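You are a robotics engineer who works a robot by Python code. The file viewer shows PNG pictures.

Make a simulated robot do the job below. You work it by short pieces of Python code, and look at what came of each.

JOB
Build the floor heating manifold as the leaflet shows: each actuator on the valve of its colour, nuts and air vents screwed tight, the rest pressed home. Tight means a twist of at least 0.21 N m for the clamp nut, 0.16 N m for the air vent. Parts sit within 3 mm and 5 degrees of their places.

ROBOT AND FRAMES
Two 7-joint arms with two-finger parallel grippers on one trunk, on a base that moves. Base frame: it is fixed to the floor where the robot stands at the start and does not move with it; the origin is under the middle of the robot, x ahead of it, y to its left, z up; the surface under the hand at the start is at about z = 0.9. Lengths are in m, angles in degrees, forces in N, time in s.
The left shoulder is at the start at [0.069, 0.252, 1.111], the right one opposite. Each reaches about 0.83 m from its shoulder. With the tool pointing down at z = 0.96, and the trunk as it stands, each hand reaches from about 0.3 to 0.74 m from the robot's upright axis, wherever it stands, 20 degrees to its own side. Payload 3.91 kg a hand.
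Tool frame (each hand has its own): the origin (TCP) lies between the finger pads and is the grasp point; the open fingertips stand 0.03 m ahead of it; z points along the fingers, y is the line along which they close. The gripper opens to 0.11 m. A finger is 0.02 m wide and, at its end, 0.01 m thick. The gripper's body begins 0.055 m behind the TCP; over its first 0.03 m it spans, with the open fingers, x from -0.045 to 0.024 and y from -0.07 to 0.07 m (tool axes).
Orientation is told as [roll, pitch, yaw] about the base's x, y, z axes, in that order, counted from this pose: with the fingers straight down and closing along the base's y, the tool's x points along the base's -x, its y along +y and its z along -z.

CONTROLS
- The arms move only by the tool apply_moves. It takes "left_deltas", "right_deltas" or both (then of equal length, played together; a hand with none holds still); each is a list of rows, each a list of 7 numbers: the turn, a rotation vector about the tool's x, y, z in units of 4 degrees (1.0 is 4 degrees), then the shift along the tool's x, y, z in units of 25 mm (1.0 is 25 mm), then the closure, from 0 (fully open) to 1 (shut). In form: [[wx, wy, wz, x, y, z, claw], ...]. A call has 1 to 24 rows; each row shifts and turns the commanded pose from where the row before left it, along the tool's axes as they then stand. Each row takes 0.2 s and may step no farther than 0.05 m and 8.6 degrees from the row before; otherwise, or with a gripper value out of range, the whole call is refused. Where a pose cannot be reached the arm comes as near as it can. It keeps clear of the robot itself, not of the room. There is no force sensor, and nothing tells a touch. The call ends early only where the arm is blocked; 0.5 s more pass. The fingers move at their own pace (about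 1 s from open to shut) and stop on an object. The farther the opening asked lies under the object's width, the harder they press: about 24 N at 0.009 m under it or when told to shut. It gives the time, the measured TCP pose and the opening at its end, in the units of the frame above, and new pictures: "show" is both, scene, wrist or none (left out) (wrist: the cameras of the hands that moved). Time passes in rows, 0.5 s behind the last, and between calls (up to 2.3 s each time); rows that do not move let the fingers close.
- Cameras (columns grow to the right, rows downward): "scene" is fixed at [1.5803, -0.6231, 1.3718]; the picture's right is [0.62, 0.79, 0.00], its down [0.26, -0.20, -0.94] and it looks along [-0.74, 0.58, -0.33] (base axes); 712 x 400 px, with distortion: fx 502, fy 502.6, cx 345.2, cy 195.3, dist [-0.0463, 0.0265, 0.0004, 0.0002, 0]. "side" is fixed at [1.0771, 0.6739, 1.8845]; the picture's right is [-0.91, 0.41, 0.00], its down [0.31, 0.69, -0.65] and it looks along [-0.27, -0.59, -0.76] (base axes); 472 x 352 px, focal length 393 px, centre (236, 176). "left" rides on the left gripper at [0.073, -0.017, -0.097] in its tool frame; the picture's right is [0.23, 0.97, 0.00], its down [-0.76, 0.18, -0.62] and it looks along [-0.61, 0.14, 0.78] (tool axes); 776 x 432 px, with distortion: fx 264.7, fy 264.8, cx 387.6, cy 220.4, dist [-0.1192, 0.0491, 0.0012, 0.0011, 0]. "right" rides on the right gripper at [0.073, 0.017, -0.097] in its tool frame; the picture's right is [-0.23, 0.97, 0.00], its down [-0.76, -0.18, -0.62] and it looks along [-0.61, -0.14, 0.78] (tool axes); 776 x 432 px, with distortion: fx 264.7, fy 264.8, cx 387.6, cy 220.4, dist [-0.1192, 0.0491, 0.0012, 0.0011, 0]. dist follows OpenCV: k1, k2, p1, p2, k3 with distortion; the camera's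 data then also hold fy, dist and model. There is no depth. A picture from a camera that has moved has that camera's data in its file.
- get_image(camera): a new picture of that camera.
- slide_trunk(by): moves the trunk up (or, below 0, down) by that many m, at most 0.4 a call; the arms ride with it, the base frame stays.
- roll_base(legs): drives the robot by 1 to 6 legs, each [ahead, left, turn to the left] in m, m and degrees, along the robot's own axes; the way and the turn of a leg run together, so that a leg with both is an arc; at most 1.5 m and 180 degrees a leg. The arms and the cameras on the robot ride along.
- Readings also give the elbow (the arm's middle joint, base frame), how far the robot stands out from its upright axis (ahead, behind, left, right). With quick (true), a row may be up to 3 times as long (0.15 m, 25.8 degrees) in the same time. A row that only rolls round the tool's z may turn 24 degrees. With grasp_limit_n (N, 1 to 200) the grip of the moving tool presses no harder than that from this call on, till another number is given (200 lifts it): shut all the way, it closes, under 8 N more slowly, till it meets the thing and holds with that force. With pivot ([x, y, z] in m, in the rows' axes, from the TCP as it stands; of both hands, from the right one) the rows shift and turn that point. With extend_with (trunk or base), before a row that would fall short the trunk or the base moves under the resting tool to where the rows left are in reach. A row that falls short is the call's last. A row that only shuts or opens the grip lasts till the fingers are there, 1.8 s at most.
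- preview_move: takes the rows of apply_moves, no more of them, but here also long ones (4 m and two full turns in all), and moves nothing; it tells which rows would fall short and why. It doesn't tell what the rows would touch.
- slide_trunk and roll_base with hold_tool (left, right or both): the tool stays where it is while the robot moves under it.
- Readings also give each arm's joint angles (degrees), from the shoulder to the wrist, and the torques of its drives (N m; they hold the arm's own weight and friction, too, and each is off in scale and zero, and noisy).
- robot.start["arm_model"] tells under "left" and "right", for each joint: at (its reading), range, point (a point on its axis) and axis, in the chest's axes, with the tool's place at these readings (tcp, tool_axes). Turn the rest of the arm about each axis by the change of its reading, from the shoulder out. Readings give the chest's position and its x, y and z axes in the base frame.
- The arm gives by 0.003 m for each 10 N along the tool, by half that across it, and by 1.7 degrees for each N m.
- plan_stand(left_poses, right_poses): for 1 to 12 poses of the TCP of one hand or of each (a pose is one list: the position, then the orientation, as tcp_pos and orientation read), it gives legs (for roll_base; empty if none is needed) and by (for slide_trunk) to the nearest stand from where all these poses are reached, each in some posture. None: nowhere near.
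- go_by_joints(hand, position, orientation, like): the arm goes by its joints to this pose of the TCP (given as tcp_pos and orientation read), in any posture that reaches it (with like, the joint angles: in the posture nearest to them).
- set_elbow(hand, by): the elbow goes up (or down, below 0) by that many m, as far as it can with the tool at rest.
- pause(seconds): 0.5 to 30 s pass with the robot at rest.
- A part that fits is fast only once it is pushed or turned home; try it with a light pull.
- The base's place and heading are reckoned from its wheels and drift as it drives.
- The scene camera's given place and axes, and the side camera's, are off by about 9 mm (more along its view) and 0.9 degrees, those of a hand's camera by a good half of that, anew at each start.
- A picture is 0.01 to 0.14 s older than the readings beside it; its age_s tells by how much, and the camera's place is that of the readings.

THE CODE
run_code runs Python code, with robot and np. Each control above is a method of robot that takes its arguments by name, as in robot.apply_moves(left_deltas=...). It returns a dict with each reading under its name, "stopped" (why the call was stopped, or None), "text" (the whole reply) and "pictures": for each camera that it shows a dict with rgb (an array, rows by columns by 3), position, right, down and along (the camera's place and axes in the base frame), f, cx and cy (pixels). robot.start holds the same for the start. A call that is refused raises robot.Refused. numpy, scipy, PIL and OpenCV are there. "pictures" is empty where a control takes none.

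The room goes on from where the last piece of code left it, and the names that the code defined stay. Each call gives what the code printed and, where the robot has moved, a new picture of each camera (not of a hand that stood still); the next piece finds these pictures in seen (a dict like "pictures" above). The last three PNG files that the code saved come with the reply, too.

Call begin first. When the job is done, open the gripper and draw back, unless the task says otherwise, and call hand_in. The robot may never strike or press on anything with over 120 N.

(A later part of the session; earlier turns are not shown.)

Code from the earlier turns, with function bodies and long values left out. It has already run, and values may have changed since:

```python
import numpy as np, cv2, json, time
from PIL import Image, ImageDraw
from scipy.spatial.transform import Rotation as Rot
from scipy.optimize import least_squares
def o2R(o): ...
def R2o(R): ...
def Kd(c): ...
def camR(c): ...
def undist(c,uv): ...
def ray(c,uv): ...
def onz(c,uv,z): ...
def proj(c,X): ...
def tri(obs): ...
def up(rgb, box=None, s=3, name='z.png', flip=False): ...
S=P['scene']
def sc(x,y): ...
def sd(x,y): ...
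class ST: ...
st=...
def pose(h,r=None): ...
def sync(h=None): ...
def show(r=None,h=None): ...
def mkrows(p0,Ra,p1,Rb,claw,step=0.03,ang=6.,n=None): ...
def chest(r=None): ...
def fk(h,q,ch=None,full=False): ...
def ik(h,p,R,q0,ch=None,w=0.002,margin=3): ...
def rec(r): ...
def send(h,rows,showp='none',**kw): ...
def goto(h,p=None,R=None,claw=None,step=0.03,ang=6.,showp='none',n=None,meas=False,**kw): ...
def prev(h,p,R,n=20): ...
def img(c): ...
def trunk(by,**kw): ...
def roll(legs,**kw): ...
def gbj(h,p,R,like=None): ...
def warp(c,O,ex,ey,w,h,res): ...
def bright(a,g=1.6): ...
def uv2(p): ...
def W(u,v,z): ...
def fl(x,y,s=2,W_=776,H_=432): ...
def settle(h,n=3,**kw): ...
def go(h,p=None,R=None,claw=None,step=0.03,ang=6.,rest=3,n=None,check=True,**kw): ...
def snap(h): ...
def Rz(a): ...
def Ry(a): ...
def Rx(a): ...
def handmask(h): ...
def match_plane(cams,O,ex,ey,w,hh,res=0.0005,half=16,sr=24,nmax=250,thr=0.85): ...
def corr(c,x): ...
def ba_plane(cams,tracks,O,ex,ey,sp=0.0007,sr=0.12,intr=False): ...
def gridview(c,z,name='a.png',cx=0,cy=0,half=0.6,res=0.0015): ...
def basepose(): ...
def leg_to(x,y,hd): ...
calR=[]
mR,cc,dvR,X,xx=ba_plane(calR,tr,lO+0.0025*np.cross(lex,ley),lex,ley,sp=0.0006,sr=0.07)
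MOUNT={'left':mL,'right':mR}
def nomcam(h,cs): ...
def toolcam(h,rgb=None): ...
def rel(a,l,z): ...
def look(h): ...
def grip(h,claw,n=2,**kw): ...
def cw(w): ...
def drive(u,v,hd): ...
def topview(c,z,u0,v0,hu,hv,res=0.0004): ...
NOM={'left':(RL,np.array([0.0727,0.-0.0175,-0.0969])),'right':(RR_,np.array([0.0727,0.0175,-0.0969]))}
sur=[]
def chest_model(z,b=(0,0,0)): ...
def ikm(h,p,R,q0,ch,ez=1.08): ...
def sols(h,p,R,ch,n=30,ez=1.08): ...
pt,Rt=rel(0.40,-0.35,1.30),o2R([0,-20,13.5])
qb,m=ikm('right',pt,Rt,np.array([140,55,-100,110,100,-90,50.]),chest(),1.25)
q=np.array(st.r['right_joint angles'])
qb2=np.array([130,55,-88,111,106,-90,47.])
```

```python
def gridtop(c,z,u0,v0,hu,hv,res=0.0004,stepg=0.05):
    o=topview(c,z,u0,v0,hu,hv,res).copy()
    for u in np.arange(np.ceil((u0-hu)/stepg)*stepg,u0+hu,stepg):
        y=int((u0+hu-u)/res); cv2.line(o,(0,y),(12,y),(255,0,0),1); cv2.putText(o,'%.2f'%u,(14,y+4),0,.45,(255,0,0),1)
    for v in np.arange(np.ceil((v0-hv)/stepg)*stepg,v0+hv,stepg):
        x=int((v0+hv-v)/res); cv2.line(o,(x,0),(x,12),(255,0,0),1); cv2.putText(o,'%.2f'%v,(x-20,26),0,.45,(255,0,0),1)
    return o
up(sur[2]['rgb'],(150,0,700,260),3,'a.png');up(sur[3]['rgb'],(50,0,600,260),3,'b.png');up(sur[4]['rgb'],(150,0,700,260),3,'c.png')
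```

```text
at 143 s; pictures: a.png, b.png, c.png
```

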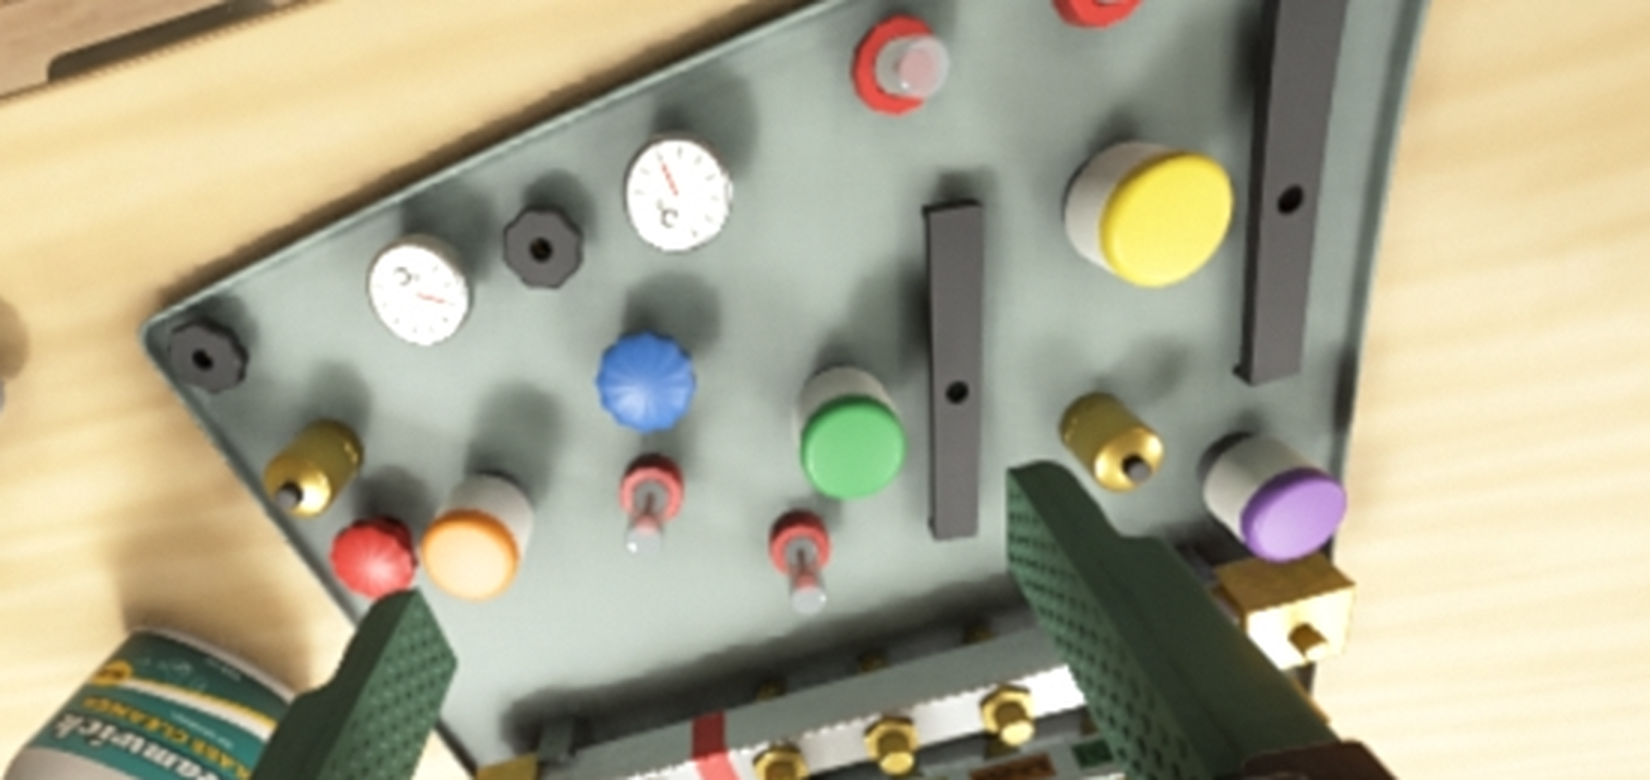

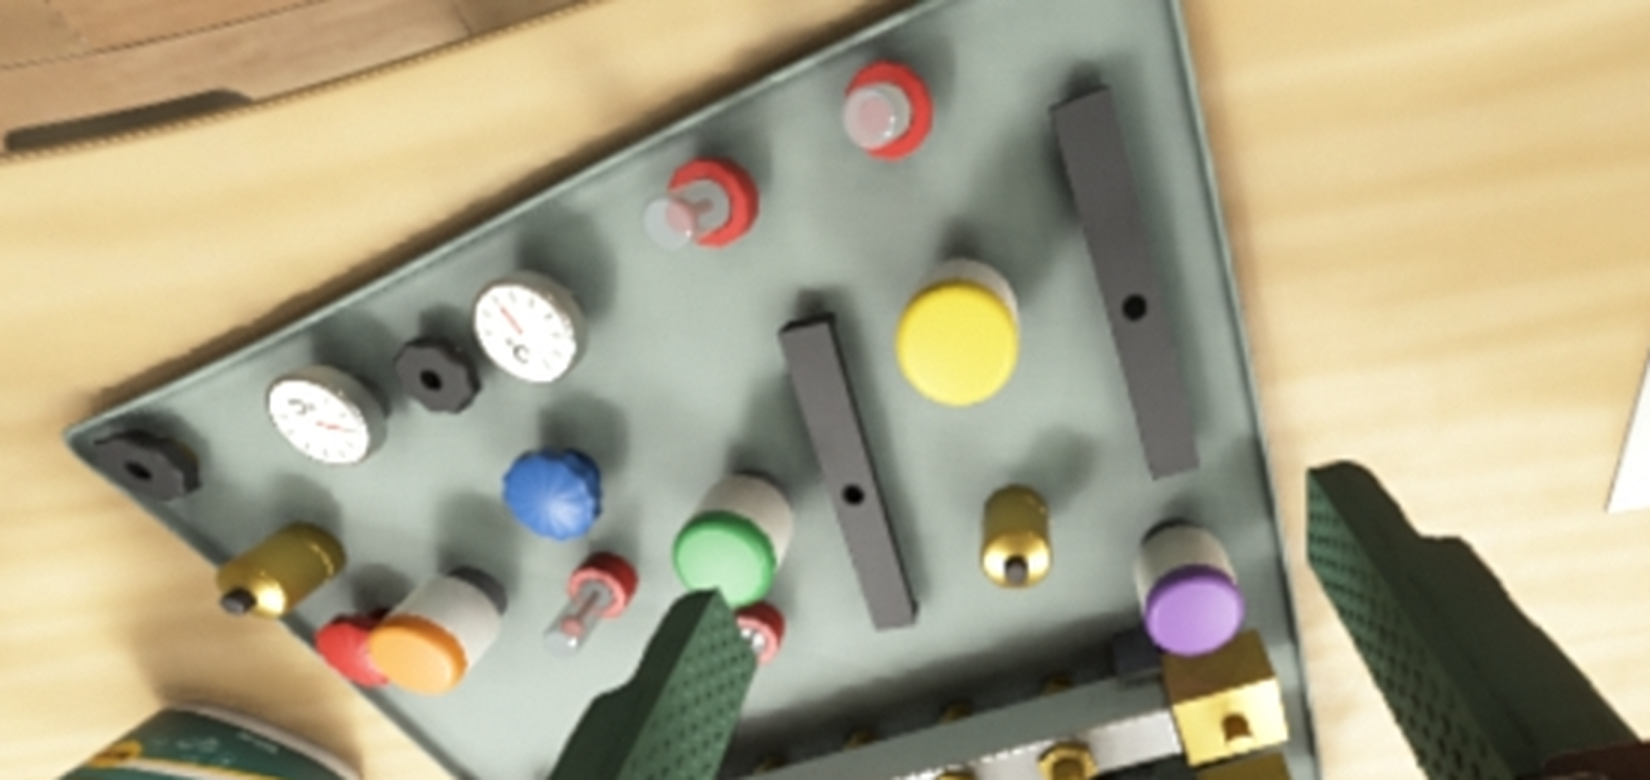

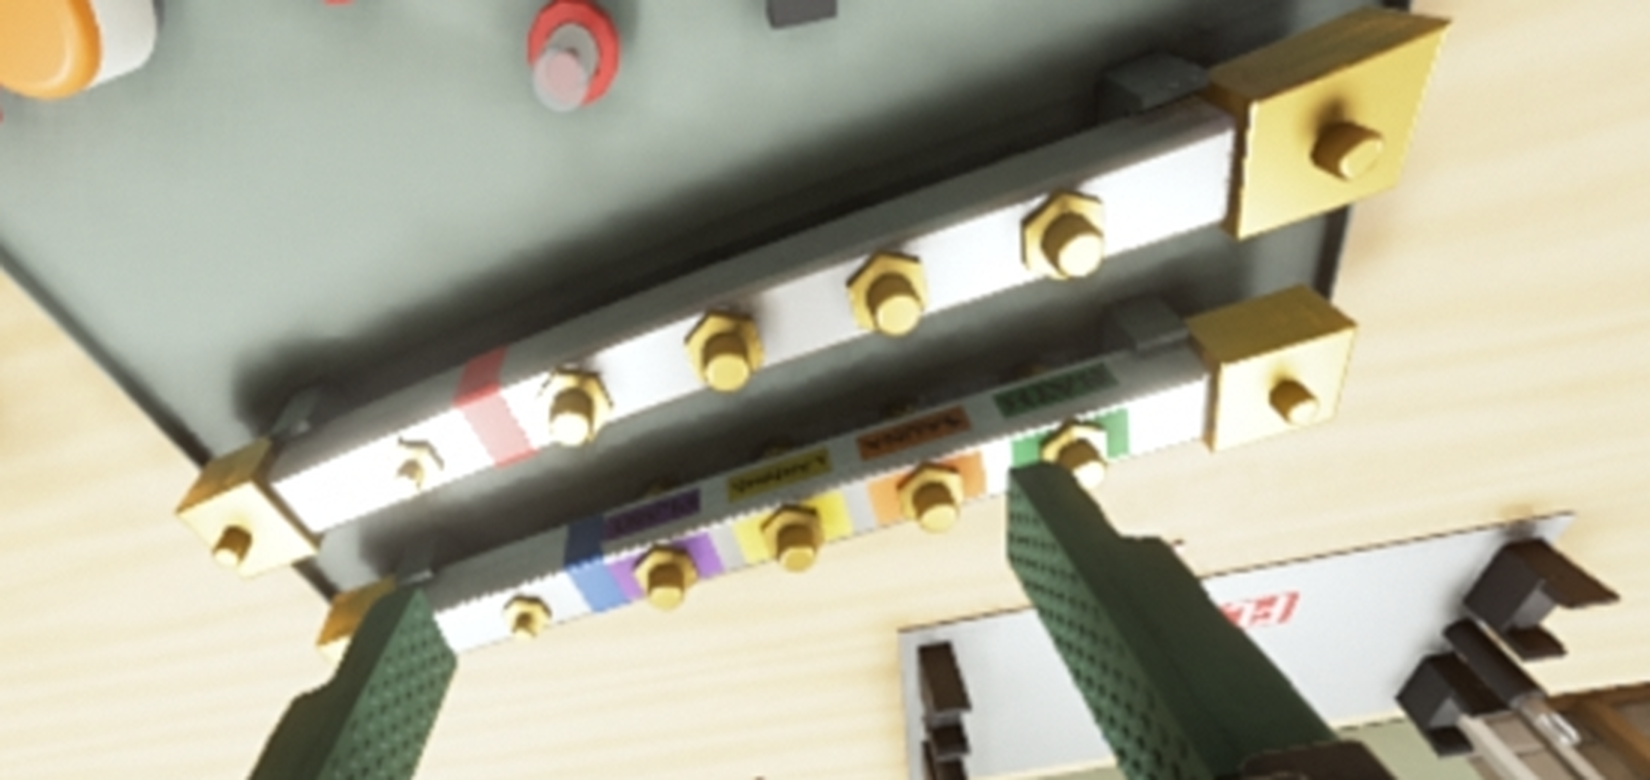

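```python
lib7=r'''
from scipy.ndimage import map_coordinates
def Z(box,s): return lambda x,y:np.array([box[0]+(x+.5)/s-.5,box[1]+(y+.5)/s-.5])
def circ(p,r,n=48,R=None):
    a=np.arange(n)*2*np.pi/n; d=np.stack([np.cos(a),np.sin(a),0*a],1)*r
    return np.array(p)+(d if R is None else d@R.T)
def samp(c,uv):
    if '_f' not in c: c['_f']=cv2.GaussianBlur(c['rgb'].astype(np.float32),(0,0),0.5)
    return np.stack([map_coordinates(c['_f'][...,k],[uv[...,1],uv[...,0]],order=1,mode='nearest') for k in range(3)],-1)
def edges(c,uv,nrm,rng=3.,thr=6,mask=True):
    t=np.arange(-rng-1,rng+1.01,0.25)
    pr=samp(c,uv[:,None,:]+t[None,:,None]*nrm[:,None,:])
    g=np.linalg.norm(pr[:,6:]-pr[:,:-6],axis=2)/1.5; tt=t[3:-3]
    k=np.argmax(g*np.exp(-.5*(tt/(rng*1.2))**2),1); ok=(k>0)&(k<len(tt)-1); k=np.clip(k,1,len(tt)-2); i=np.arange(len(uv))
    a,b,d=g[i,k-1],g[i,k],g[i,k+1]; off=tt[k]+0.25*np.clip(0.5*(a-d)/np.minimum(a-2*b+d,-1e-6),-1,1)
    ok&=(b>thr)&(uv[:,0]>3)&(uv[:,1]>3)&(uv[:,0]<c['rgb'].shape[1]-4)&(uv[:,1]<c['rgb'].shape[0]-4)
    if mask and 'hand' in c:
        m=c.get('mask'); m=handmask(c['hand']) if m is None else m
        ui=np.clip(np.round(uv).astype(int),0,[775,431]); ok&=m[ui[:,1],ui[:,0]]>0
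    return uv+off[:,None]*nrm,ok
def fitmodel(cams,fn,x0,free,rngs=(4,2.5,1.5),scale=0.3,thr=6):
    """fn(x,c)->(points Nx3, tangents Nx3); x in mm / deg"""
    x=np.array(x0,float); free=list(free)
    for rg in rngs:
        ob=[]
        for c in cams:
            X,T=fn(x,c); uv=proj(c,X); t=proj(c,X+T*1e-4)-uv; t/=np.linalg.norm(t,axis=1)[:,None]+1e-12; n=np.stack([t[:,1],-t[:,0]],1)
            e,ok=edges(c,uv,n,rg,thr); ok&=((X-c['position'])@c['along']>0.03); ob.append((c,e,n,ok))
        def f(y):
            z=x.copy(); z[free]=y
            return np.concatenate([((proj(c,fn(z,c)[0])-e)*n).sum(1)[ok] for c,e,n,ok in ob]+[(y-x[free])*0.05])
        s=least_squares(f,x[free],loss='cauchy',f_scale=max(scale,rg/5),diff_step=None); x[free]=s.x
    r=s.fun[:-len(free)]
    return x,(len(r),round(float(np.median(np.abs(r))),2) if len(r) else 9)
def circfn(x,c):
    X=circ(x[:3]/1000,x[3]/1000); d=X-x[:3]/1000
    return X,np.stack([-d[:,1],d[:,0],0*d[:,0]],1)/(x[3]/1000)
def fitcirc(cams,p,r,free=(0,1,2,3),**kw):
    x,q=fitmodel(cams,circfn,np.r_[np.array(p)*1000,r*1000],free,**kw); return x[:3]/1000,x[3]/1000,q
def crop(c,p,half=40,s=5,curves=(),g=1.0,flip=True):
    u=np.round(proj(c,p)).astype(int) if len(p)==3 else np.array(p,int); hx,hy=(half,half) if np.isscalar(half) else half
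    box=(int(u[0]-hx),int(u[1]-hy),int(u[0]+hx),int(u[1]+hy))
    im=up(bright(c['rgb'],g) if g!=1 else c['rgb'],box,s,None); d=ImageDraw.Draw(im)
    for k,X in enumerate(curves):
        for w in (proj(c,np.array(X).reshape(-1,3))+.5-box[:2])*s: d.ellipse([w[0]-1,w[1]-1,w[0]+1,w[1]+1],fill=['magenta','cyan','lime','red'][k%4])
    return np.array(im.rotate(180) if flip else im)
def sheet(ims,cols,name='a.png'):
    ims=list(ims)
    while len(ims)%cols: ims.append(ims[0]*0)
    Image.fromarray(np.vstack([np.hstack(ims[i:i+cols]) for i in range(0,len(ims),cols)])).save(name)
'''
open('lib7.py','w').write(lib7); exec(lib7)
za=Z((150,0),3);zb=Z((50,0),3);zc=Z((150,0),3)
mk={'yellow':((1167,219),(957,343),.018),'green':((852,447),(723,560),.018),'purple':((1294,514),(1193,608),.018),'orange':((470,554),(417,654),.018),
'blue':((646,382),(550,494),.018),'red':((373,559),(356,652),.018),'th1':((678,194),(526,333),.017),'th2':((419,293),(320,418),.017),'nut1':((541,249),(431,380),.013),'nut2':((202,360),(139,470),.013),
'vent1':((1137,469),(1015,571),.0035),'vent2':((287,496),(235,602),.0035),'cl1':((957,392),(853,494),.004),'cl2':((1290,199),(1134,307),.004),'fm1':((918,66),(672,221),.007),'fm2':((645,535),(563,637),.007)}
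parts={};ims=[]
for k,(a,b,r) in mk.items():
    X,e=tri([(sur[2],za(*a)),(sur[3],zb(*b))]); p,r2,q=fitcirc(sur,X,r); parts[k]=p
    print(k,uv2(X),round(X[2],4),e[0],'fit',uv2(p),round(p[2],4),round(r2,4),q); ims.append(crop(sur[2],p,32,4,[circ(p,r2,24)]))
sheet(ims,6)
for k,(a,b) in dict(cl1a=((953,205),(807,323)),cl1b=((955,538),(893,628)),cl2b=((1277,379),(1176,473)),corner=((143,328),(66,433)),flowpinL=((1312,643),(1238,731))).items():
    X,e=tri([(sur[2],za(*a)),(sur[3],zb(*b))]); print(k,uv2(X),X[2],e)
```

```text
yellow [ 0.494  -0.2665] 0.9525 [0.  0.4] fit [ 0.4949 -0.2673] 0.9551 0.0195 (187, 0.48)
green [ 0.5531 -0.3781] 0.9514 [0.1 0.2] fit [ 0.5532 -0.3775] 0.9531 0.0204 (224, 0.63)
purple [ 0.6177 -0.2011] 0.9521 [-0.  -0.2] fit [ 0.6187 -0.2023] 0.953 0.0214 (203, 0.73)
orange [ 0.5648 -0.5387] 0.9502 [-0. -0.] fit [ 0.5644 -0.5348] 0.9592 0.0188 (248, 0.56)
blue [ 0.5196 -0.4517] 0.9244 [-0.1 -0.4] fit [ 0.5202 -0.4507] 0.9291 0.0188 (239, 0.44)
red [ 0.568  -0.5949] 0.9278 [0.  0.1] fit [ 0.5695 -0.5938] 0.9313 0.0189 (230, 0.41)
th1 [ 0.4577 -0.4228] 0.9261 [0.1 0.4] fit [ 0.4581 -0.4233] 0.9279 0.0174 (172, 0.38)
<string>:19: RuntimeWarning: invalid value encountered in cast
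th2 [ 0.466  -0.5252] 0.9252 [-0.2 -0.5] fit [ 0.4676 -0.5223] 0.9314 0.0174 (227, 0.63)
nut1 [ 0.4648 -0.4775] 0.9165 [0.1 0.3] fit [ 0.466  -0.4761] 0.9176 0.014 (202, 0.59)
nut2 [ 0.4687 -0.63  ] 0.9144 [-0. -0.] fit [ 0.4693 -0.6241] 0.9193 0.0142 (214, 0.65)
vent1 [ 0.5857 -0.2679] 0.9495 [0.  0.1] fit [ 0.5859 -0.2679] 0.9467 0.005 (222, 0.43)
vent2 [ 0.5225 -0.6041] 0.9471 [-0.  -0.1] fit [ 0.5228 -0.6002] 0.9529 0.0045 (233, 0.46)
cl1 [ 0.5539 -0.3299] 0.9161 [0.  0.1] fit [ 0.5536 -0.3298] 0.9186 0.0044 (240, 0.38)
cl2 [ 0.5049 -0.2053] 0.9167 [-0.   0.4] fit [ 0.5053 -0.2054] 0.9169 0.0044 (184, 0.29)
fm1 [ 0.4366 -0.3429] 0.9495 [0.1 0.6] fit [ 0.4373 -0.3423] 0.9546 0.0071 (96, 0.23)
fm2 [ 0.5723 -0.4647] 0.951 [-0.  -0.2] fit [ 0.5721 -0.4637] 0.9547 0.0057 (174, 0.48)
cl1a [ 0.4846 -0.3255] 0.9086702250960125 [array([0. , 0.4]), array([-0.1, -0.4])]
cl1b [ 0.6223 -0.3344] 0.9176223392338357 [array([0. , 0.1]), array([-0. , -0.1])]
cl2b [ 0.5732 -0.1979] 0.9184894868792617 [array([0. , 0.2]), array([-0. , -0.2])]
corner [ 0.4512 -0.6529] 0.9060775006644591 [array([-0.2, -0.3]), array([0.4, 0.3])]
flowpinL [ 0.6766 -0.189 ] 0.9671272466175473 [array([-0.1, -0.5]), array([0.1, 0.5])]
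at 143 s; pictures: a.png
```

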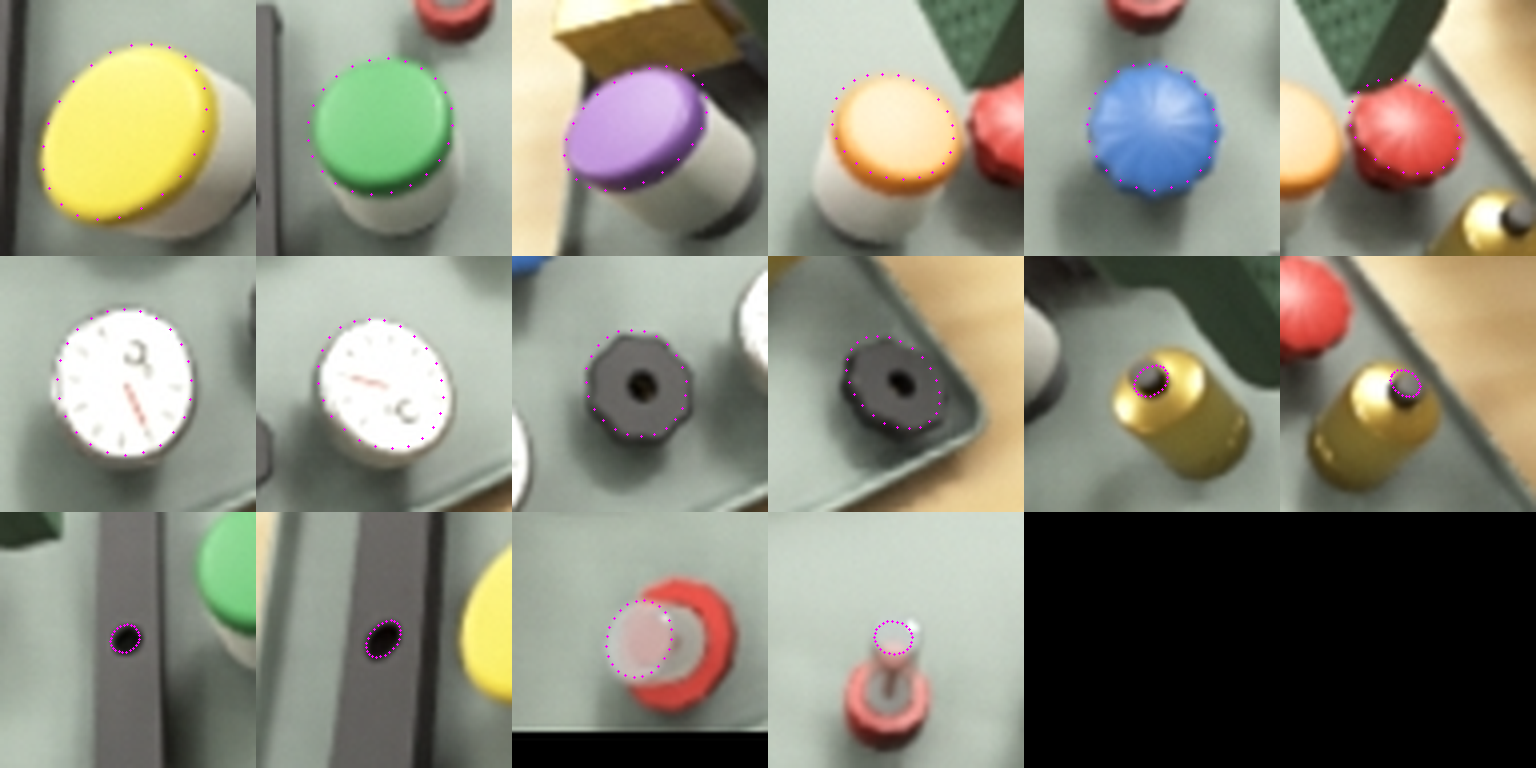

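```python
for k,z,r in (('cl1',0.918,.0044),('cl2',0.918,.0044),('th1',0.928,.017),('nut1',0.917,.004)):
    for i,c in enumerate(sur):
        p0=parts[k].copy();p0[2]=z; u=proj(c,p0)
        if not(10<u[1]<250 and 10<u[0]<760): continue
        p,_,q=fitcirc([c],p0,r,free=(0,1,3)); print(k,i,np.round(uv2(p)*1000,1),round(_*1000,2),q,np.round(uv2(c['position']-p),2))
```

```text
cl1 0 [ 553.6 -330.1] 4.43 (48, 0.08) [-0.07  0.05]
cl1 1 [ 554.1 -329.3] 4.52 (48, 0.09) [-0.07 -0.13]
cl1 2 [ 553.  -330.4] 4.41 (48, 0.07) [-0.13 -0.07]
cl1 3 [ 553.4 -329.3] 4.18 (48, 0.07) [-0.13  0.1 ]
cl1 6 [ 555.5 -329.5] 4.19 (48, 0.08) [-0.15 -0.  ]
cl2 0 [ 505.2 -206.1] 4.48 (48, 0.07) [-0.02 -0.08]
cl2 2 [ 504.5 -206. ] 4.27 (48, 0.07) [-0.08 -0.2 ]
cl2 3 [ 505.2 -205.3] 4.34 (48, 0.09) [-0.08 -0.03]
cl2 6 [ 507. -205.] 4.47 (48, 0.05) [-0.1  -0.13]
th1 0 [ 457.9 -423.7] 17.28 (48, 0.18) [0.03 0.14]
th1 2 [ 457.8 -423.2] 17.47 (48, 0.19) [-0.03  0.02]
th1 3 [ 458.3 -422.9] 17.42 (48, 0.17) [-0.03  0.19]
th1 6 [ 460.4 -423. ] 17.49 (48, 0.09) [-0.06  0.09]
nut1 0 [ 464.7 -478. ] 4.07 (48, 0.09) [0.02 0.2 ]
nut1 2 [ 464.5 -477.6] 4.0 (48, 0.07) [-0.04  0.08]
nut1 3 [ 464.9 -477.2] 3.82 (48, 0.08) [-0.04  0.25]
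nut1 6 [ 467.  -477.3] 4.0 (48, 0.05) [-0.06  0.15]
at 143 s; pictures: none, as the robot has not moved
```

```python
cs=sur[2:]
chm=(np.mean([c['chest'][0] for c in cs],0),Rot.from_matrix([c['chest'][1] for c in cs]).mean().as_matrix())
for c in cs:
    p,R=fk('right',c['q'],chm); pt,Rt=c['tcp']
    print('fk-tcp',np.round((p-pt)*1000,1),np.round(np.degrees(Rot.from_matrix(R@Rt.T).as_rotvec()),2),'cmd-tcp',np.round((c['cmd'][0]-pt)*1000,1),'chest',np.round((c['chest'][0]-chm[0])*1000,1),np.round(np.degrees(Rot.from_matrix(c['chest'][1]@chm[1].T).as_rotvec()),2),c['base'])
print()
chm=(np.mean([c['chest'][0] for c in calR],0),Rot.from_matrix([c['chest'][1] for c in calR]).mean().as_matrix())
Rn,tn=NOM['right']
for c,d in zip(calR,dvR):
    ct=corr(c,d*np.r_[[1e-3]*3,[np.radians(.1)]*3]); Rt=camR(ct)@Rn.T; pt=ct['position']-Rt@tn
    p,R=fk('right',c['q'],chm); Rc=camR(c)@Rn.T
    print('fk',np.round((p-pt)*1000,1),np.round(np.degrees(Rot.from_matrix(R@Rt.T).as_rotvec()),2),'tcp',np.round((c['tcp'][0]-pt)*1000,1),'cam',np.round((c['position']-Rc@tn-pt)*1000,1),'chest',np.round((c['chest'][0]-chm[0])*1000,1),np.round(np.degrees(Rot.from_matrix(c['chest'][1]@chm[1].T).as_rotvec()),2))
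```

```text
fk-tcp [ 0.   0.5 -3.5] [-0.04  0.21 -0.05] cmd-tcp [-0.2  0.4  1.4] chest [-1.2 -0.6  2.5] [ 0.06 -0.24  0.  ] [ 0.1102 -0.1311 13.3   ]
fk-tcp [ 0.2  0.5 -2.5] [0.01 0.28 0.02] cmd-tcp [-0.7  0.4 -1.1] chest [-1.2 -0.5  2.7] [ 0.06 -0.26 -0.  ] [ 0.1102 -0.1311 13.3   ]
fk-tcp [-1.7 -0.4  8.3] [ 0.13 -0.53 -0.12] cmd-tcp [-1.2  1.1 -0.7] chest [ 2.2  0.2 -4.1] [-0.12  0.53  0.  ] [ 0.1102 -0.1311 13.3   ]
fk-tcp [-1.  -0.5  2.4] [-0.03 -0.13 -0.17] cmd-tcp [-1.9 -0.   0.1] chest [-0.2  0.3 -1.7] [-0.03  0.14  0.  ] [ 0.1102 -0.1311 13.3   ]
fk-tcp [-1.5 -0.2 -2.6] [-0.08  0.09  0.06] cmd-tcp [-2.6  0.6 -2.5] chest [0.2 0.6 0.8] [ 0.04 -0.17 -0.  ] [ 0.1102 -0.1311 13.3   ]

fk [  1.1  -0.1 -10.5] [-0.19  0.91  0.04] tcp [-0.7  0.4 -0. ] cam [-0.8 -0.5 -0. ] chest [-2.6 -0.5  2.9] [ 0.2  -0.84 -0.  ]
fk [-0.2 -0.9  2.2] [ 0.16 -0.1  -0.11] tcp [-0.2 -1.2 -0.3] cam [-0.4 -0.2 -0.1] chest [ 0.7 -0.6 -0.2] [-0.03  0.12 -0.  ]
fk [-0.2 -1.3 -2.7] [ 0.02  0.34 -0.08] tcp [-0.5 -1.4 -0.8] cam [ 0.1 -0.8 -0.2] chest [-0.8 -0.3  1. ] [ 0.05 -0.21  0.  ]
fk [-1.1 -0.8  4.3] [ 0.04 -0.29 -0.07] tcp [0.7 0.2 0.2] cam [ 0.3  0.  -0.6] chest [ 0.3 -0.6 -2.4] [-0.1   0.41 -0.  ]
fk [-1.2 -0.3  3.9] [ 0.11 -0.34 -0.05] tcp [-1.1  1.2 -0. ] cam [ 0.2  0.2 -0.7] chest [ 0.1 -0.6 -2.1] [-0.08  0.33  0.  ]
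fk [-2.1 -0.4  8.2] [ 0.14 -0.75 -0.05] tcp [-1.4 -0.1 -0.9] cam [ 0.5  0.4 -0.2] chest [ 2.6  1.3 -1.7] [-0.17  0.7   0.  ]
fk [-1.1 -1.   6.6] [ 0.11 -0.59 -0.08] tcp [-1.3 -0.2 -0.2] cam [-0.5 -0.4  0.4] chest [ 1.4  0.4 -1.6] [-0.13  0.53 -0.  ]
fk [-1.1 -1.   0.3] [0.04 0.01 0.01] tcp [-0.4 -0.2  0.1] cam [-0.1  0.5  0.4] chest [0.6 0.2 0.1] [ 0.    0.02 -0.  ]
fk [ 0.2 -0.4 -1.1] [-0.02  0.15 -0.04] tcp [-0.5  0.1  1. ] cam [ 0.4  0.4 -0.2] chest [0.1 0.2 0.6] [ 0.02 -0.11  0.  ]
fk [-0.5 -1.2 -1.5] [ 0.    0.11 -0.06] tcp [-0.4 -1.3 -0.3] cam [0.3 1.  1.1] chest [0.1 0.2 0.6] [ 0.02 -0.11  0.  ]
fk [ 1.3 -0.5 -9.6] [-0.26  0.91 -0.03] tcp [-1.   0.5 -1. ] cam [ 0.1 -0.5  0. ] chest [-2.1 -0.2  3. ] [ 0.2  -0.85  0.  ]
at 143 s; pictures: none, as the robot has not moved
```

```python
E=[]
for c,d in zip(calR,dvR):
    ct=corr(c,d*np.r_[[1e-3]*3,[np.radians(.1)]*3]); Rt=camR(ct)@Rn.T; pt=ct['position']-Rt@tn
    p,R=fk('right',c['q'],c['chest']); Rc=camR(c)@Rn.T
    E.append(np.r_[(p-pt)*1000,np.degrees(Rot.from_matrix(R@Rt.T).as_rotvec()),(c['tcp'][0]-pt)*1000,(c['position']-Rc@tn-pt)*1000])
E=np.array(E);print(np.round(E[:,:6],2));print(E.mean(0));print(E.std(0))
for c in sur:
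    p,R=fk('right',c['q'],c['chest']); pt,Rt=c['tcp']
    print('fk-tcp',np.round(uv2(p-pt)*1000,1),round((p-pt)[2]*1000,1),np.round(np.degrees(Rot.from_matrix(R@Rt.T).as_rotvec()),2))
```

```text
[[-0.19 -0.22 -0.13  0.01  0.07  0.04]
 [ 0.21 -1.51  0.96  0.13  0.02 -0.11]
 [-0.56 -1.4   0.12  0.07  0.13 -0.08]
 [-1.63 -1.5  -1.7  -0.06  0.12 -0.07]
 [-1.86 -0.99 -1.08  0.03 -0.01 -0.05]
 [-1.03  0.57  0.35 -0.03 -0.05 -0.05]
 [-0.92 -0.84  0.27 -0.02 -0.06 -0.08]
 [-0.54 -0.77  0.14  0.04  0.03  0.01]
 [ 0.6  -0.06  0.44  0.    0.04 -0.04]
 [-0.17 -0.84  0.08  0.03 -0.   -0.06]
 [ 0.06 -0.49  0.25 -0.06  0.06 -0.03]]
[-0.5483 -0.732  -0.0282  0.0122  0.0318 -0.0474 -0.6167 -0.1881 -0.213   0.0058  0.0021 -0.0032]
[0.7272 0.6174 0.7067 0.0523 0.0587 0.0395 0.557  0.787  0.5615 0.4084 0.5195 0.4768]
fk-tcp [-0.2  0.1] -0.5 [ 0.05  0.01 -0.04]
fk-tcp [ 0.1 -1.4] -0.1 [-0.08  0.01  0.03]
fk-tcp [-0.8  0.1] 0.7 [ 0.02 -0.03 -0.05]
fk-tcp [-0.5  0.2] 2.1 [0.07 0.02 0.02]
fk-tcp [-0.2 -0.3] -1.3 [ 0.   -0.01 -0.12]
fk-tcp [-1.4  0.1] -0.9 [-0.06  0.01 -0.17]
fk-tcp [-0.9  0.7] -0.6 [-0.04 -0.08  0.06]
at 143 s; pictures: none, as the robot has not moved
```

```python
lib8=r'''
def look(h,wait=0.5):
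    r=rec(robot.pause(seconds=wait))
    c=snap(h); Rn,tn=NOM[h]
    Rc=camR(c)@Rn.T; pc=c['position']-Rc@tn; pt,Rt=c['tcp']; pf,Rf=fk(h,c['q']); pf=pf+FKB[h]
    R=Rot.from_matrix([Rc,Rt,Rf]).mean(weights=[.4,.3,.3]).as_matrix(); p=.45*pc+.33*pt+.22*pf
    c['tcp']=(p,R); c['position']=p+R@tn; c['right'],c['down'],c['along']=(R@Rn).T
    c['chest']=chest(); c['base']=basepose(); c['cmd']=st.cmd[h]; c['fkb']=(.58*pc+.42*pt)-(pf-FKB[h])
    FKB[h]=0.85*FKB[h]+0.15*c['fkb']
    return corr(c,MOUNT[h])
'''
FKB={'left':np.zeros(3),'right':np.array([.0005,.0004,0])}
open('lib8.py','w').write(lib8); exec(lib8)
def sweep(ca,cb,u0,v0,hu,hv,zs):
    out=[]
    for z in zs:
        a,b=[cv2.cvtColor(topview(c,z,u0,v0,hu,hv,0.0005),cv2.COLOR_RGB2GRAY).astype(np.float32) for c in (ca,cb)]
        a=cv2.GaussianBlur(a,(0,0),2)-cv2.GaussianBlur(a,(0,0),14);b=cv2.GaussianBlur(b,(0,0),2)-cv2.GaussianBlur(b,(0,0),14)
        out.append(np.corrcoef(a.ravel(),b.ravel())[0,1])
    return round(zs[int(np.argmax(out))],4),round(max(out),2)
zs=np.arange(0.89,0.915,0.0005)
for i,j in ((0,3),(3,5),(3,4),(0,5),(2,5)): print('counter',i,j,sweep(sur[i],sur[j],0.58,-0.09,0.05,0.04,zs),sweep(sur[i],sur[j],0.86,-0.25,0.03,0.05,zs))
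for i,j in ((0,1),(0,2),(2,3),(1,2),(1,3)): print('tray',i,j,sweep(sur[i],sur[j],0.475,-0.375,0.012,0.022,zs),sweep(sur[i],sur[j],0.555,-0.25,0.012,0.014,zs))
Image.fromarray(gridtop(sur[5],0.9,0.88,-0.22,0.25,0.42,0.0006)).save('a.png')
up(sur[5]['rgb'],(200,0,720,240),3,'b.png')
```

```text
counter 0 3 (np.float64(0.8905), np.float64(0.13)) (np.float64(0.915), np.float64(0.19))
numpy/lib/_function_base_impl.py:3065: RuntimeWarning: invalid value encountered in divide
  c /= stddev[:, None]
numpy/lib/_function_base_impl.py:3066: RuntimeWarning: invalid value encountered in divide
  c /= stddev[None, :]
counter 3 5 (np.float64(0.89), np.float64(nan)) (np.float64(0.9035), np.float64(0.19))
counter 3 4 (np.float64(0.89), np.float64(nan)) (np.float64(0.905), np.float64(0.08))
counter 0 5 (np.float64(0.89), np.float64(nan)) (np.float64(0.897), np.float64(0.06))
counter 2 5 (np.float64(0.89), np.float64(nan)) (np.float64(0.9135), np.float64(0.31))
tray 0 1 (np.float64(0.89), np.float64(0.3)) (np.float64(0.904), np.float64(0.95))
tray 0 2 (np.float64(0.9095), np.float64(0.84)) (np.float64(0.9035), np.float64(0.96))
tray 2 3 (np.float64(0.9085), np.float64(0.83)) (np.float64(0.899), np.float64(0.96))
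tray 1 2 (np.float64(0.8915), np.float64(0.21)) (np.float64(0.902), np.float64(0.98))
tray 1 3 (np.float64(0.891), np.float64(0.43)) (np.float64(0.901), np.float64(0.95))
at 143 s; pictures: a.png, b.png
```

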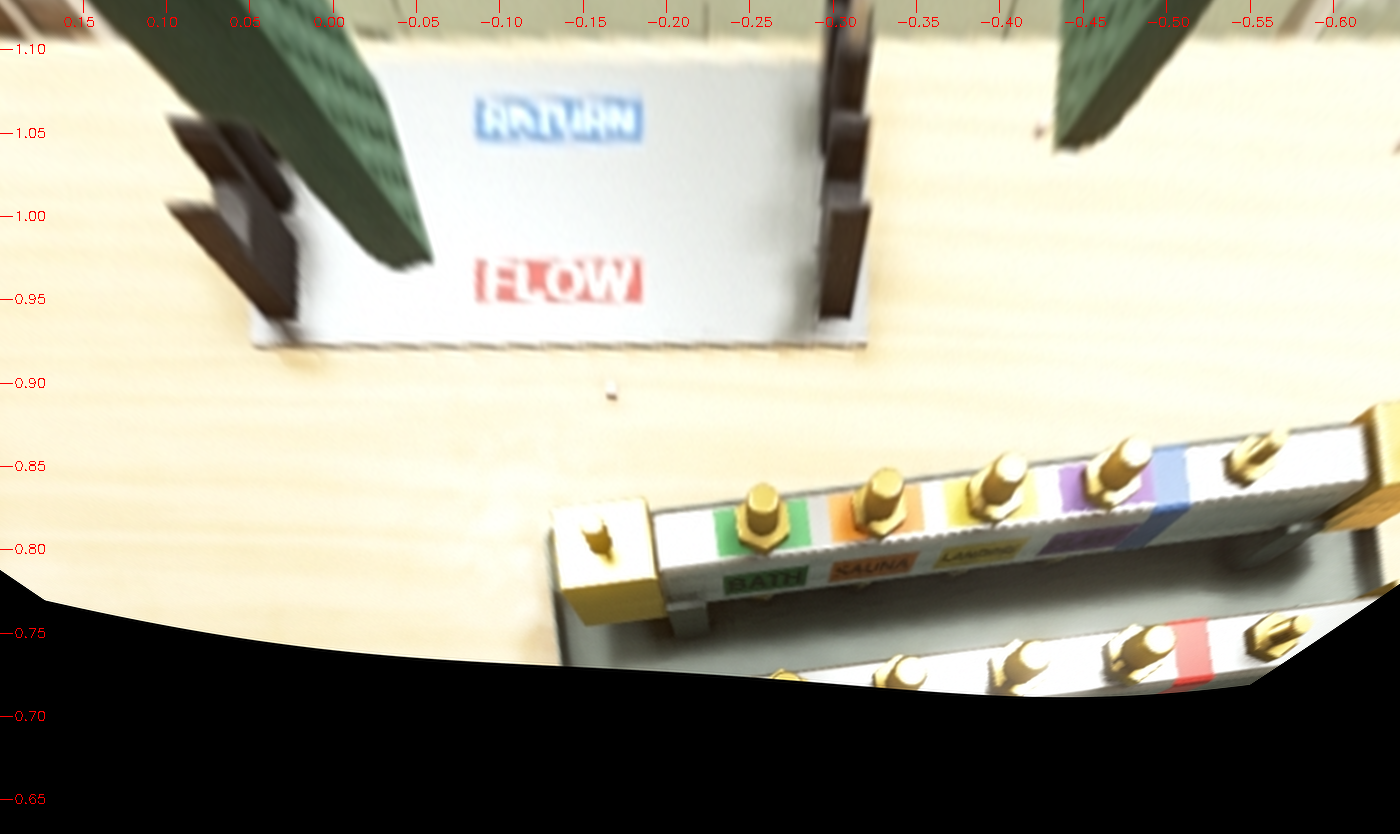

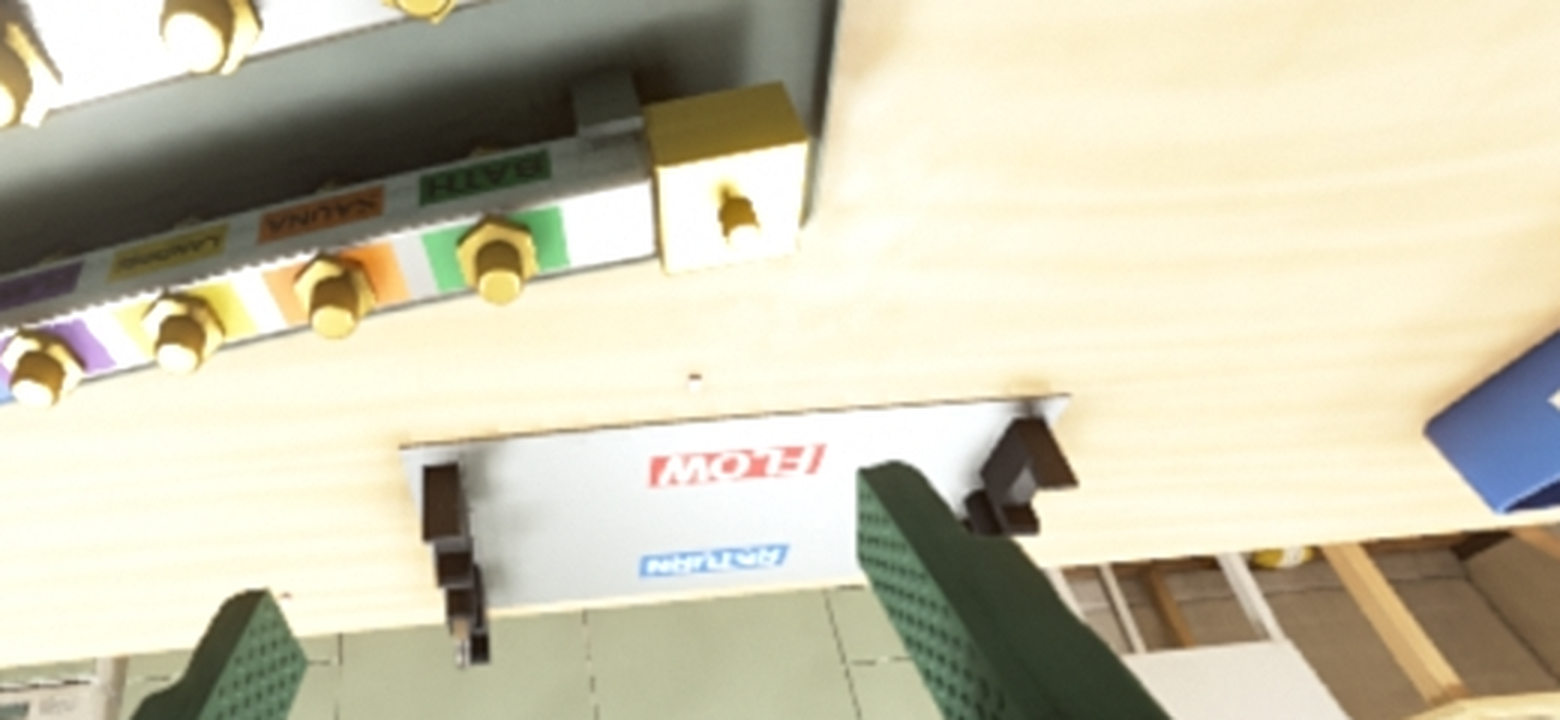

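```python
lib9=r'''
from scipy.spatial import ConvexHull
def hullfn(prof,n=40):
    """outline of a convex solid of revolution; prof=[(dz,r)] in mm; x=[X,Y,Z,dr] in mm"""
    cache={}
    def fn(x,c):
        C=[circ((x[:3]+[0,0,dz])/1000,(r+x[3])/1000,n) for dz,r in prof]; X=np.vstack(C)
        a=np.arange(n)*2*np.pi/n; T=np.tile(np.stack([-np.sin(a),np.cos(a),0*a],1),(len(prof),1))
        if id(c) not in cache:
            Xc=(X-c['position'])@camR(c); v=ConvexHull(Xc[:,:2]/Xc[:,2:]).vertices; ex=[]
            for i,j in zip(v,np.roll(v,-1)):
                if i//n!=j//n and abs(X[i,2]-X[j,2])>0.003:
                    m=int(abs(X[i,2]-X[j,2])/0.003); ex+=[(i,j,(k+1)/(m+1)) for k in range(m)]
            cache[id(c)]=(v,ex)
        v,ex=cache[id(c)]
        Pp=[X[v]]+[(X[i]+(X[j]-X[i])*t)[None] for i,j,t in ex]; Tt=[T[v]]+[((X[j]-X[i])/np.linalg.norm(X[j]-X[i]))[None] for i,j,t in ex]
        return np.vstack(Pp),np.vstack(Tt)
    return fn
def fithull(cams,p,prof,free=(0,1),dr=0.,**kw):
    x=np.r_[np.array(p)*1000,dr]
    for k in range(2):
        fn=hullfn(prof); x,q=fitmodel(cams,fn,x,free,**(kw if k==0 else {**kw,'rngs':(1.5,)}))
    return x[:3]/1000,x[3],q,[fn(x,c)[0] for c in cams]
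'''
open('lib9.py','w').write(lib9); exec(lib9)
print('fm3',tri([(sur[2],za(808,596)),(sur[4],zc(560,80))]))
parts['fm3']=tri([(sur[2],za(808,596)),(sur[4],zc(560,80))])[0]
parts['fm4']=onz(sur[3],zb(872,117),0.953)
print(uv2(parts['fm3']),uv2(parts['fm4']))
good=[sur[i] for i in (0,1,2,3)]
PROF={'act':[(0,18),(-2,20),(-7,20)],'wheel':[(0,15),(-2,19),(-8,19)],'th':[(0,17.4)],'vent':[(-9,12),(-36,12)],'fmc':[(0,13),(-12,13)]}
ims=[]
for k,t,z in [('yellow','act',.955),('green','act',.955),('purple','act',.955),('orange','act',.955),('blue','wheel',.931),('red','wheel',.931),('vent1','vent',.949),('vent2','vent',.949),('fm1','fmc',.916),('fm2','fmc',.916),('fm3','fmc',.916),('fm4','fmc',.916)]:
    p=parts[k].copy();p[2]=z
    p,dr,q,cv=fithull(good,p,PROF[t],free=(0,1,2,3)); print(k,uv2(p),round(p[2],4),round(dr,2),q)
    ims.append(crop(good[3],p-[0,0,.01],32,4,[cv[3]]))
sheet(ims,6)
zd=Z((200,0),3)
for nm,a,b in [('retL',(1298,405),(740,227)),('green',(1082,470),(500,283)),('orange',(936,511),(335,316)),('yellow',(796,551),(178,352)),('purple',(668,592),(36,386)),('plateNR',(899,631),(401,446)),('plateNL',(1573,513),(1070,395))]:
    X,e=tri([(sur[4],zc(*a)),(sur[5],zd(*b))]); print(nm,uv2(X),round(X[2],4),e)
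up(sur[1]['rgb'],(0,130,330,432),2.5,'b.png');up(sur[6]['rgb'],(0,130,330,432),2.5,'c.png')
```

```text
fm3 (array([ 0.6946, -0.2498,  0.9501]), [array([-0.2,  0.1]), array([ 0.2, -0.2])])
[ 0.6171 -0.405 ] [ 0.4262 -0.2733]
yellow [ 0.495  -0.2668] 0.956 -0.48 (123, 0.37)
green [ 0.5533 -0.3781] 0.9556 -0.11 (163, 0.34)
purple [ 0.6183 -0.202 ] 0.9571 0.07 (162, 0.4)
orange [ 0.5646 -0.5363] 0.9575 -0.23 (175, 0.47)
blue [ 0.5199 -0.4511] 0.9333 -0.99 (183, 0.51)
red [ 0.5694 -0.594 ] 0.9323 0.06 (134, 0.48)
vent1 [ 0.5855 -0.2678] 0.9475 1.72 (203, 0.61)
vent2 [ 0.5223 -0.6022] 0.9463 1.99 (228, 0.52)
fm1 [ 0.4367 -0.3423] 0.9141 0.76 (95, 0.31)
fm2 [ 0.5719 -0.4633] 0.9187 0.89 (195, 0.39)
fm3 [ 0.6147 -0.405 ] 0.9263 -0.72 (159, 0.47)
fm4 [ 0.4261 -0.2742] 0.9148 0.42 (66, 0.27)
retL [ 0.7625 -0.1795] 0.9708 [array([-0. ,  0.4]), array([ 0.1, -0.5])]
green [ 0.7763 -0.2556] 0.9693 [array([0. , 1.1]), array([ 0. , -1.3])]
orange [ 0.7828 -0.3112] 0.9693 [array([0.1, 0.9]), array([-0.1, -1.1])]
yellow [ 0.7884 -0.3672] 0.9707 [array([0.1, 0.9]), array([-0.1, -1.1])]
purple [ 0.7947 -0.4215] 0.9722 [array([0. , 0.3]), array([-0.1, -0.4])]
plateNR [ 0.9256 -0.3191] 0.8963 [array([0. , 0.2]), array([-0. , -0.2])]
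plateNL [0.9213 0.047 ] 0.9008 [array([-0. ,  0.2]), array([ 0. , -0.2])]
at 143 s; pictures: a.png, b.png, c.png
```

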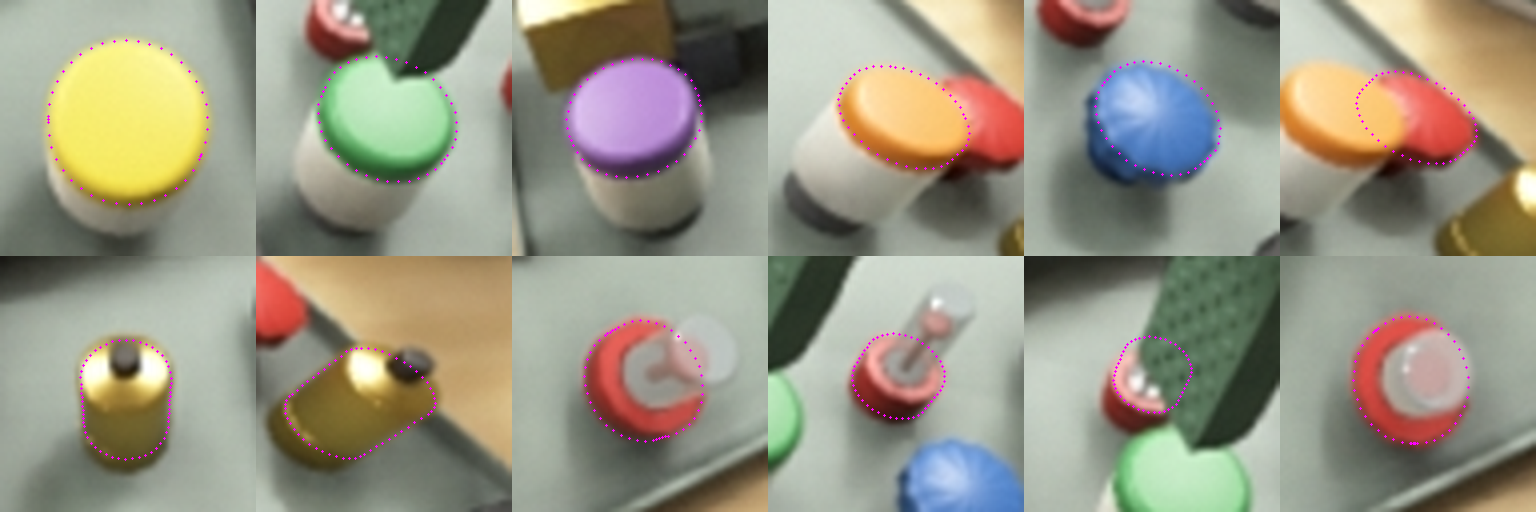

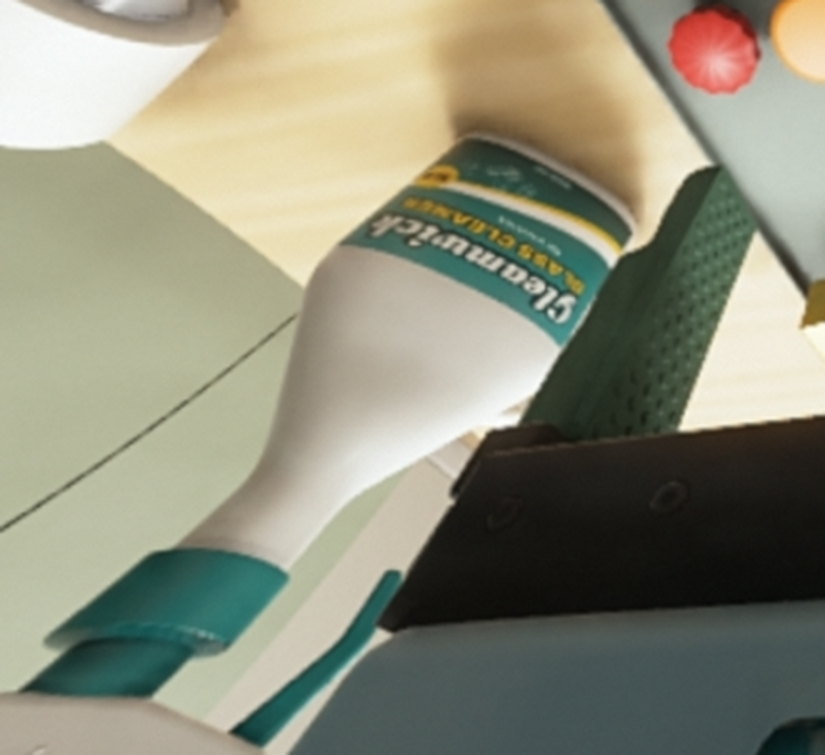

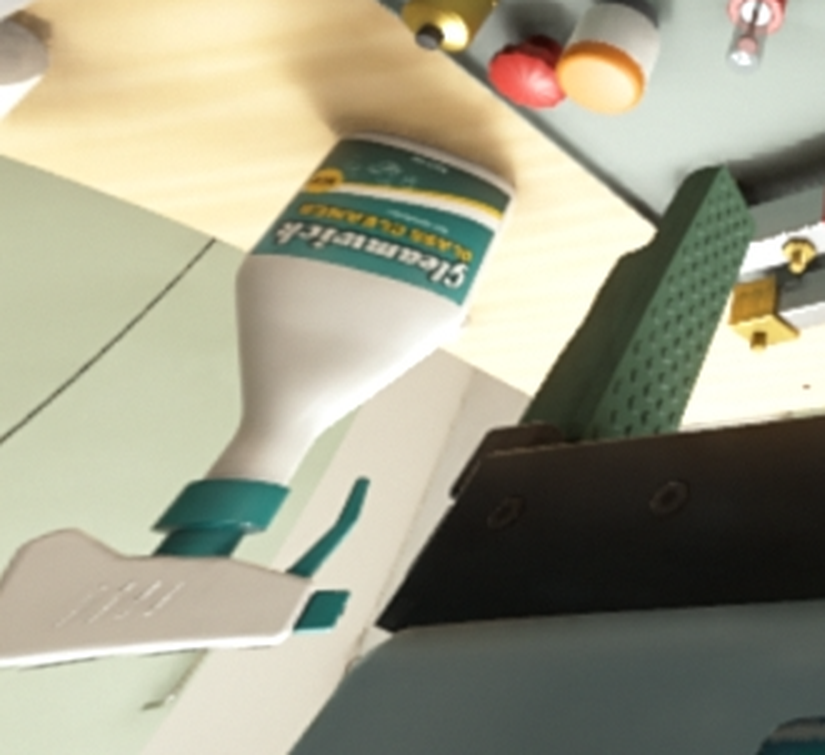

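```python
ze=Z((0,130),2.5)
for nm,a,b in [('trig',(395,572),(362,480)),('base1',(472,130),(348,133)),('base2',(635,228),(515,187)),('neck',(225,565),(240,485))]:
    X,e=tri([(sur[1],ze(*a)),(sur[6],ze(*b))]); print(nm,uv2(X),round(X[2],4),e)
X,e=tri([(S,(55,177)),(sur[6],ze(347,605))]);print('nozzle',uv2(X),X[2],e)
PT={'yellow':(.495,-.2668),'green':(.5533,-.3781),'purple':(.6183,-.202),'orange':(.5646,-.5368),'blue':(.5199,-.4511),'red':(.5694,-.594),'vent1':(.5855,-.2678),'vent2':(.5223,-.6028),
'fm1':(.4367,-.3423),'fm2':(.5719,-.4633),'fm3':(.6171,-.405),'fm4':(.4261,-.2742),'th1':(.458,-.4233),'th2':(.4665,-.5243),'nut1':(.4647,-.4776),'nut2':(.4687,-.629)}
TY={k:('act' if k in('yellow','green','purple','orange') else 'wheel' if k in('blue','red') else k[:-1]) for k in PT}
RAD={'act':.021,'wheel':.019,'vent':.014,'fm':.014,'th':.018,'nut':.0145}; TOP={'act':.956,'wheel':.932,'vent':.949,'fm':.953,'th':.928,'nut':.917}
def seg(a,b,r,z): return [(np.array(a)+(np.array(b)-a)*t,r,z) for t in np.linspace(0,1,40)]
fixed=seg((.4846,-.3255),(.6223,-.3344),.01,.918)+seg((.437,-.213),(.5732,-.198),.01,.918)+seg((.676,-.17),(.725,-.58),.022,.96)
rim=seg((.4512,-.6529),(.85,-.61),.003,.912)+seg((.4512,-.6529),(.40,-.175),.003,.912)+seg((.40,-.175),(.80,-.13),.003,.912)
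def clearance(p,r,ang,obs,gap=.008,th=.012):
    d=np.array([np.cos(np.radians(ang)),np.sin(np.radians(ang))]); n=np.array([-d[1],d[0]]); m=1
    for q,rq,z in obs:
        a=abs((np.array(q)-p)@d); b=abs((np.array(q)-p)@n)
        m=min(m,np.hypot(max(0,a-(r+gap+th)),max(0,b-.01))-rq)
    return m
rem=dict(PT)
for k in PT:
    obs=[(PT[j],RAD[TY[j]],TOP[TY[j]]) for j in rem if j!=k]+fixed+(rim if TY[k] in('nut','fm') else [])
    print(k,[int(1000*clearance(np.array(PT[k]),RAD[TY[k]],a,obs)) for a in range(0,180,15)])
```

```text
trig [ 0.6583 -0.7015] 1.102 [array([0.4, 0.2]), array([-0.3, -0.1])]
base1 [ 0.5819 -0.7417] 0.9154 [array([0.5, 0.2]), array([-0.5, -0.1])]
base2 [ 0.6727 -0.7092] 0.8923 [array([0., 0.]), array([-0., -0.])]
neck [ 0.6296 -0.7302] 1.1073 [array([-0.1,  0. ]), array([ 0.1, -0. ])]
nozzle [ 0.6803 -0.7106] 1.1625918374192872 [array([5.5, 5.9]), array([-11.1,   9. ])]
yellow [13, 13, 14, 15, 8, 7, 7, 7, 8, 11, 17, 13]
green [14, 15, 7, 0, -3, -4, -3, -3, -1, 3, 10, 13]
purple [-5, -4, -2, 0, 6, 15, 19, 22, 14, 5, 0, -6]
orange [28, 27, 22, 14, 4, -2, -2, -3, 0, 8, 18, 25]
blue [0, 3, 7, 6, 12, 19, 20, 23, 14, 5, 0, 0]
red [-5, -5, -5, 3, 3, -3, -2, -3, -1, 6, 7, -2]
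vent1 [34, 26, 20, 17, 18, 17, 18, 18, 20, 24, 30, 34]
vent2 [-5, -5, -6, -1, 7, 14, 18, 18, 16, 10, 2, -4]
fm1 [-3, -3, -3, -3, -3, -3, 2, 1, -3, -3, -3, -3]
fm2 [0, 1, 8, 16, 18, 17, 18, 17, 10, 2, -1, 0]
fm3 [13, 17, 24, 25, 25, 24, 26, 24, 17, 13, 13, 13]
fm4 [-3, -3, -3, -3, -3, -3, 0, -2, -3, -3, -3, -3]
th1 [10, 16, 25, 18, 9, 2, 1, 1, 2, 9, 10, 9]
th2 [22, 21, 16, 9, 0, -6, -5, -6, -2, 7, 15, 20]
nut1 [-3, -3, -3, -2, -2, -7, -5, -6, -4, 1, -3, -3]
nut2 [-3, -3, -3, -3, -3, -3, -3, -3, -3, -3, -3, -3]
at 143 s; pictures: none, as the robot has not moved
```

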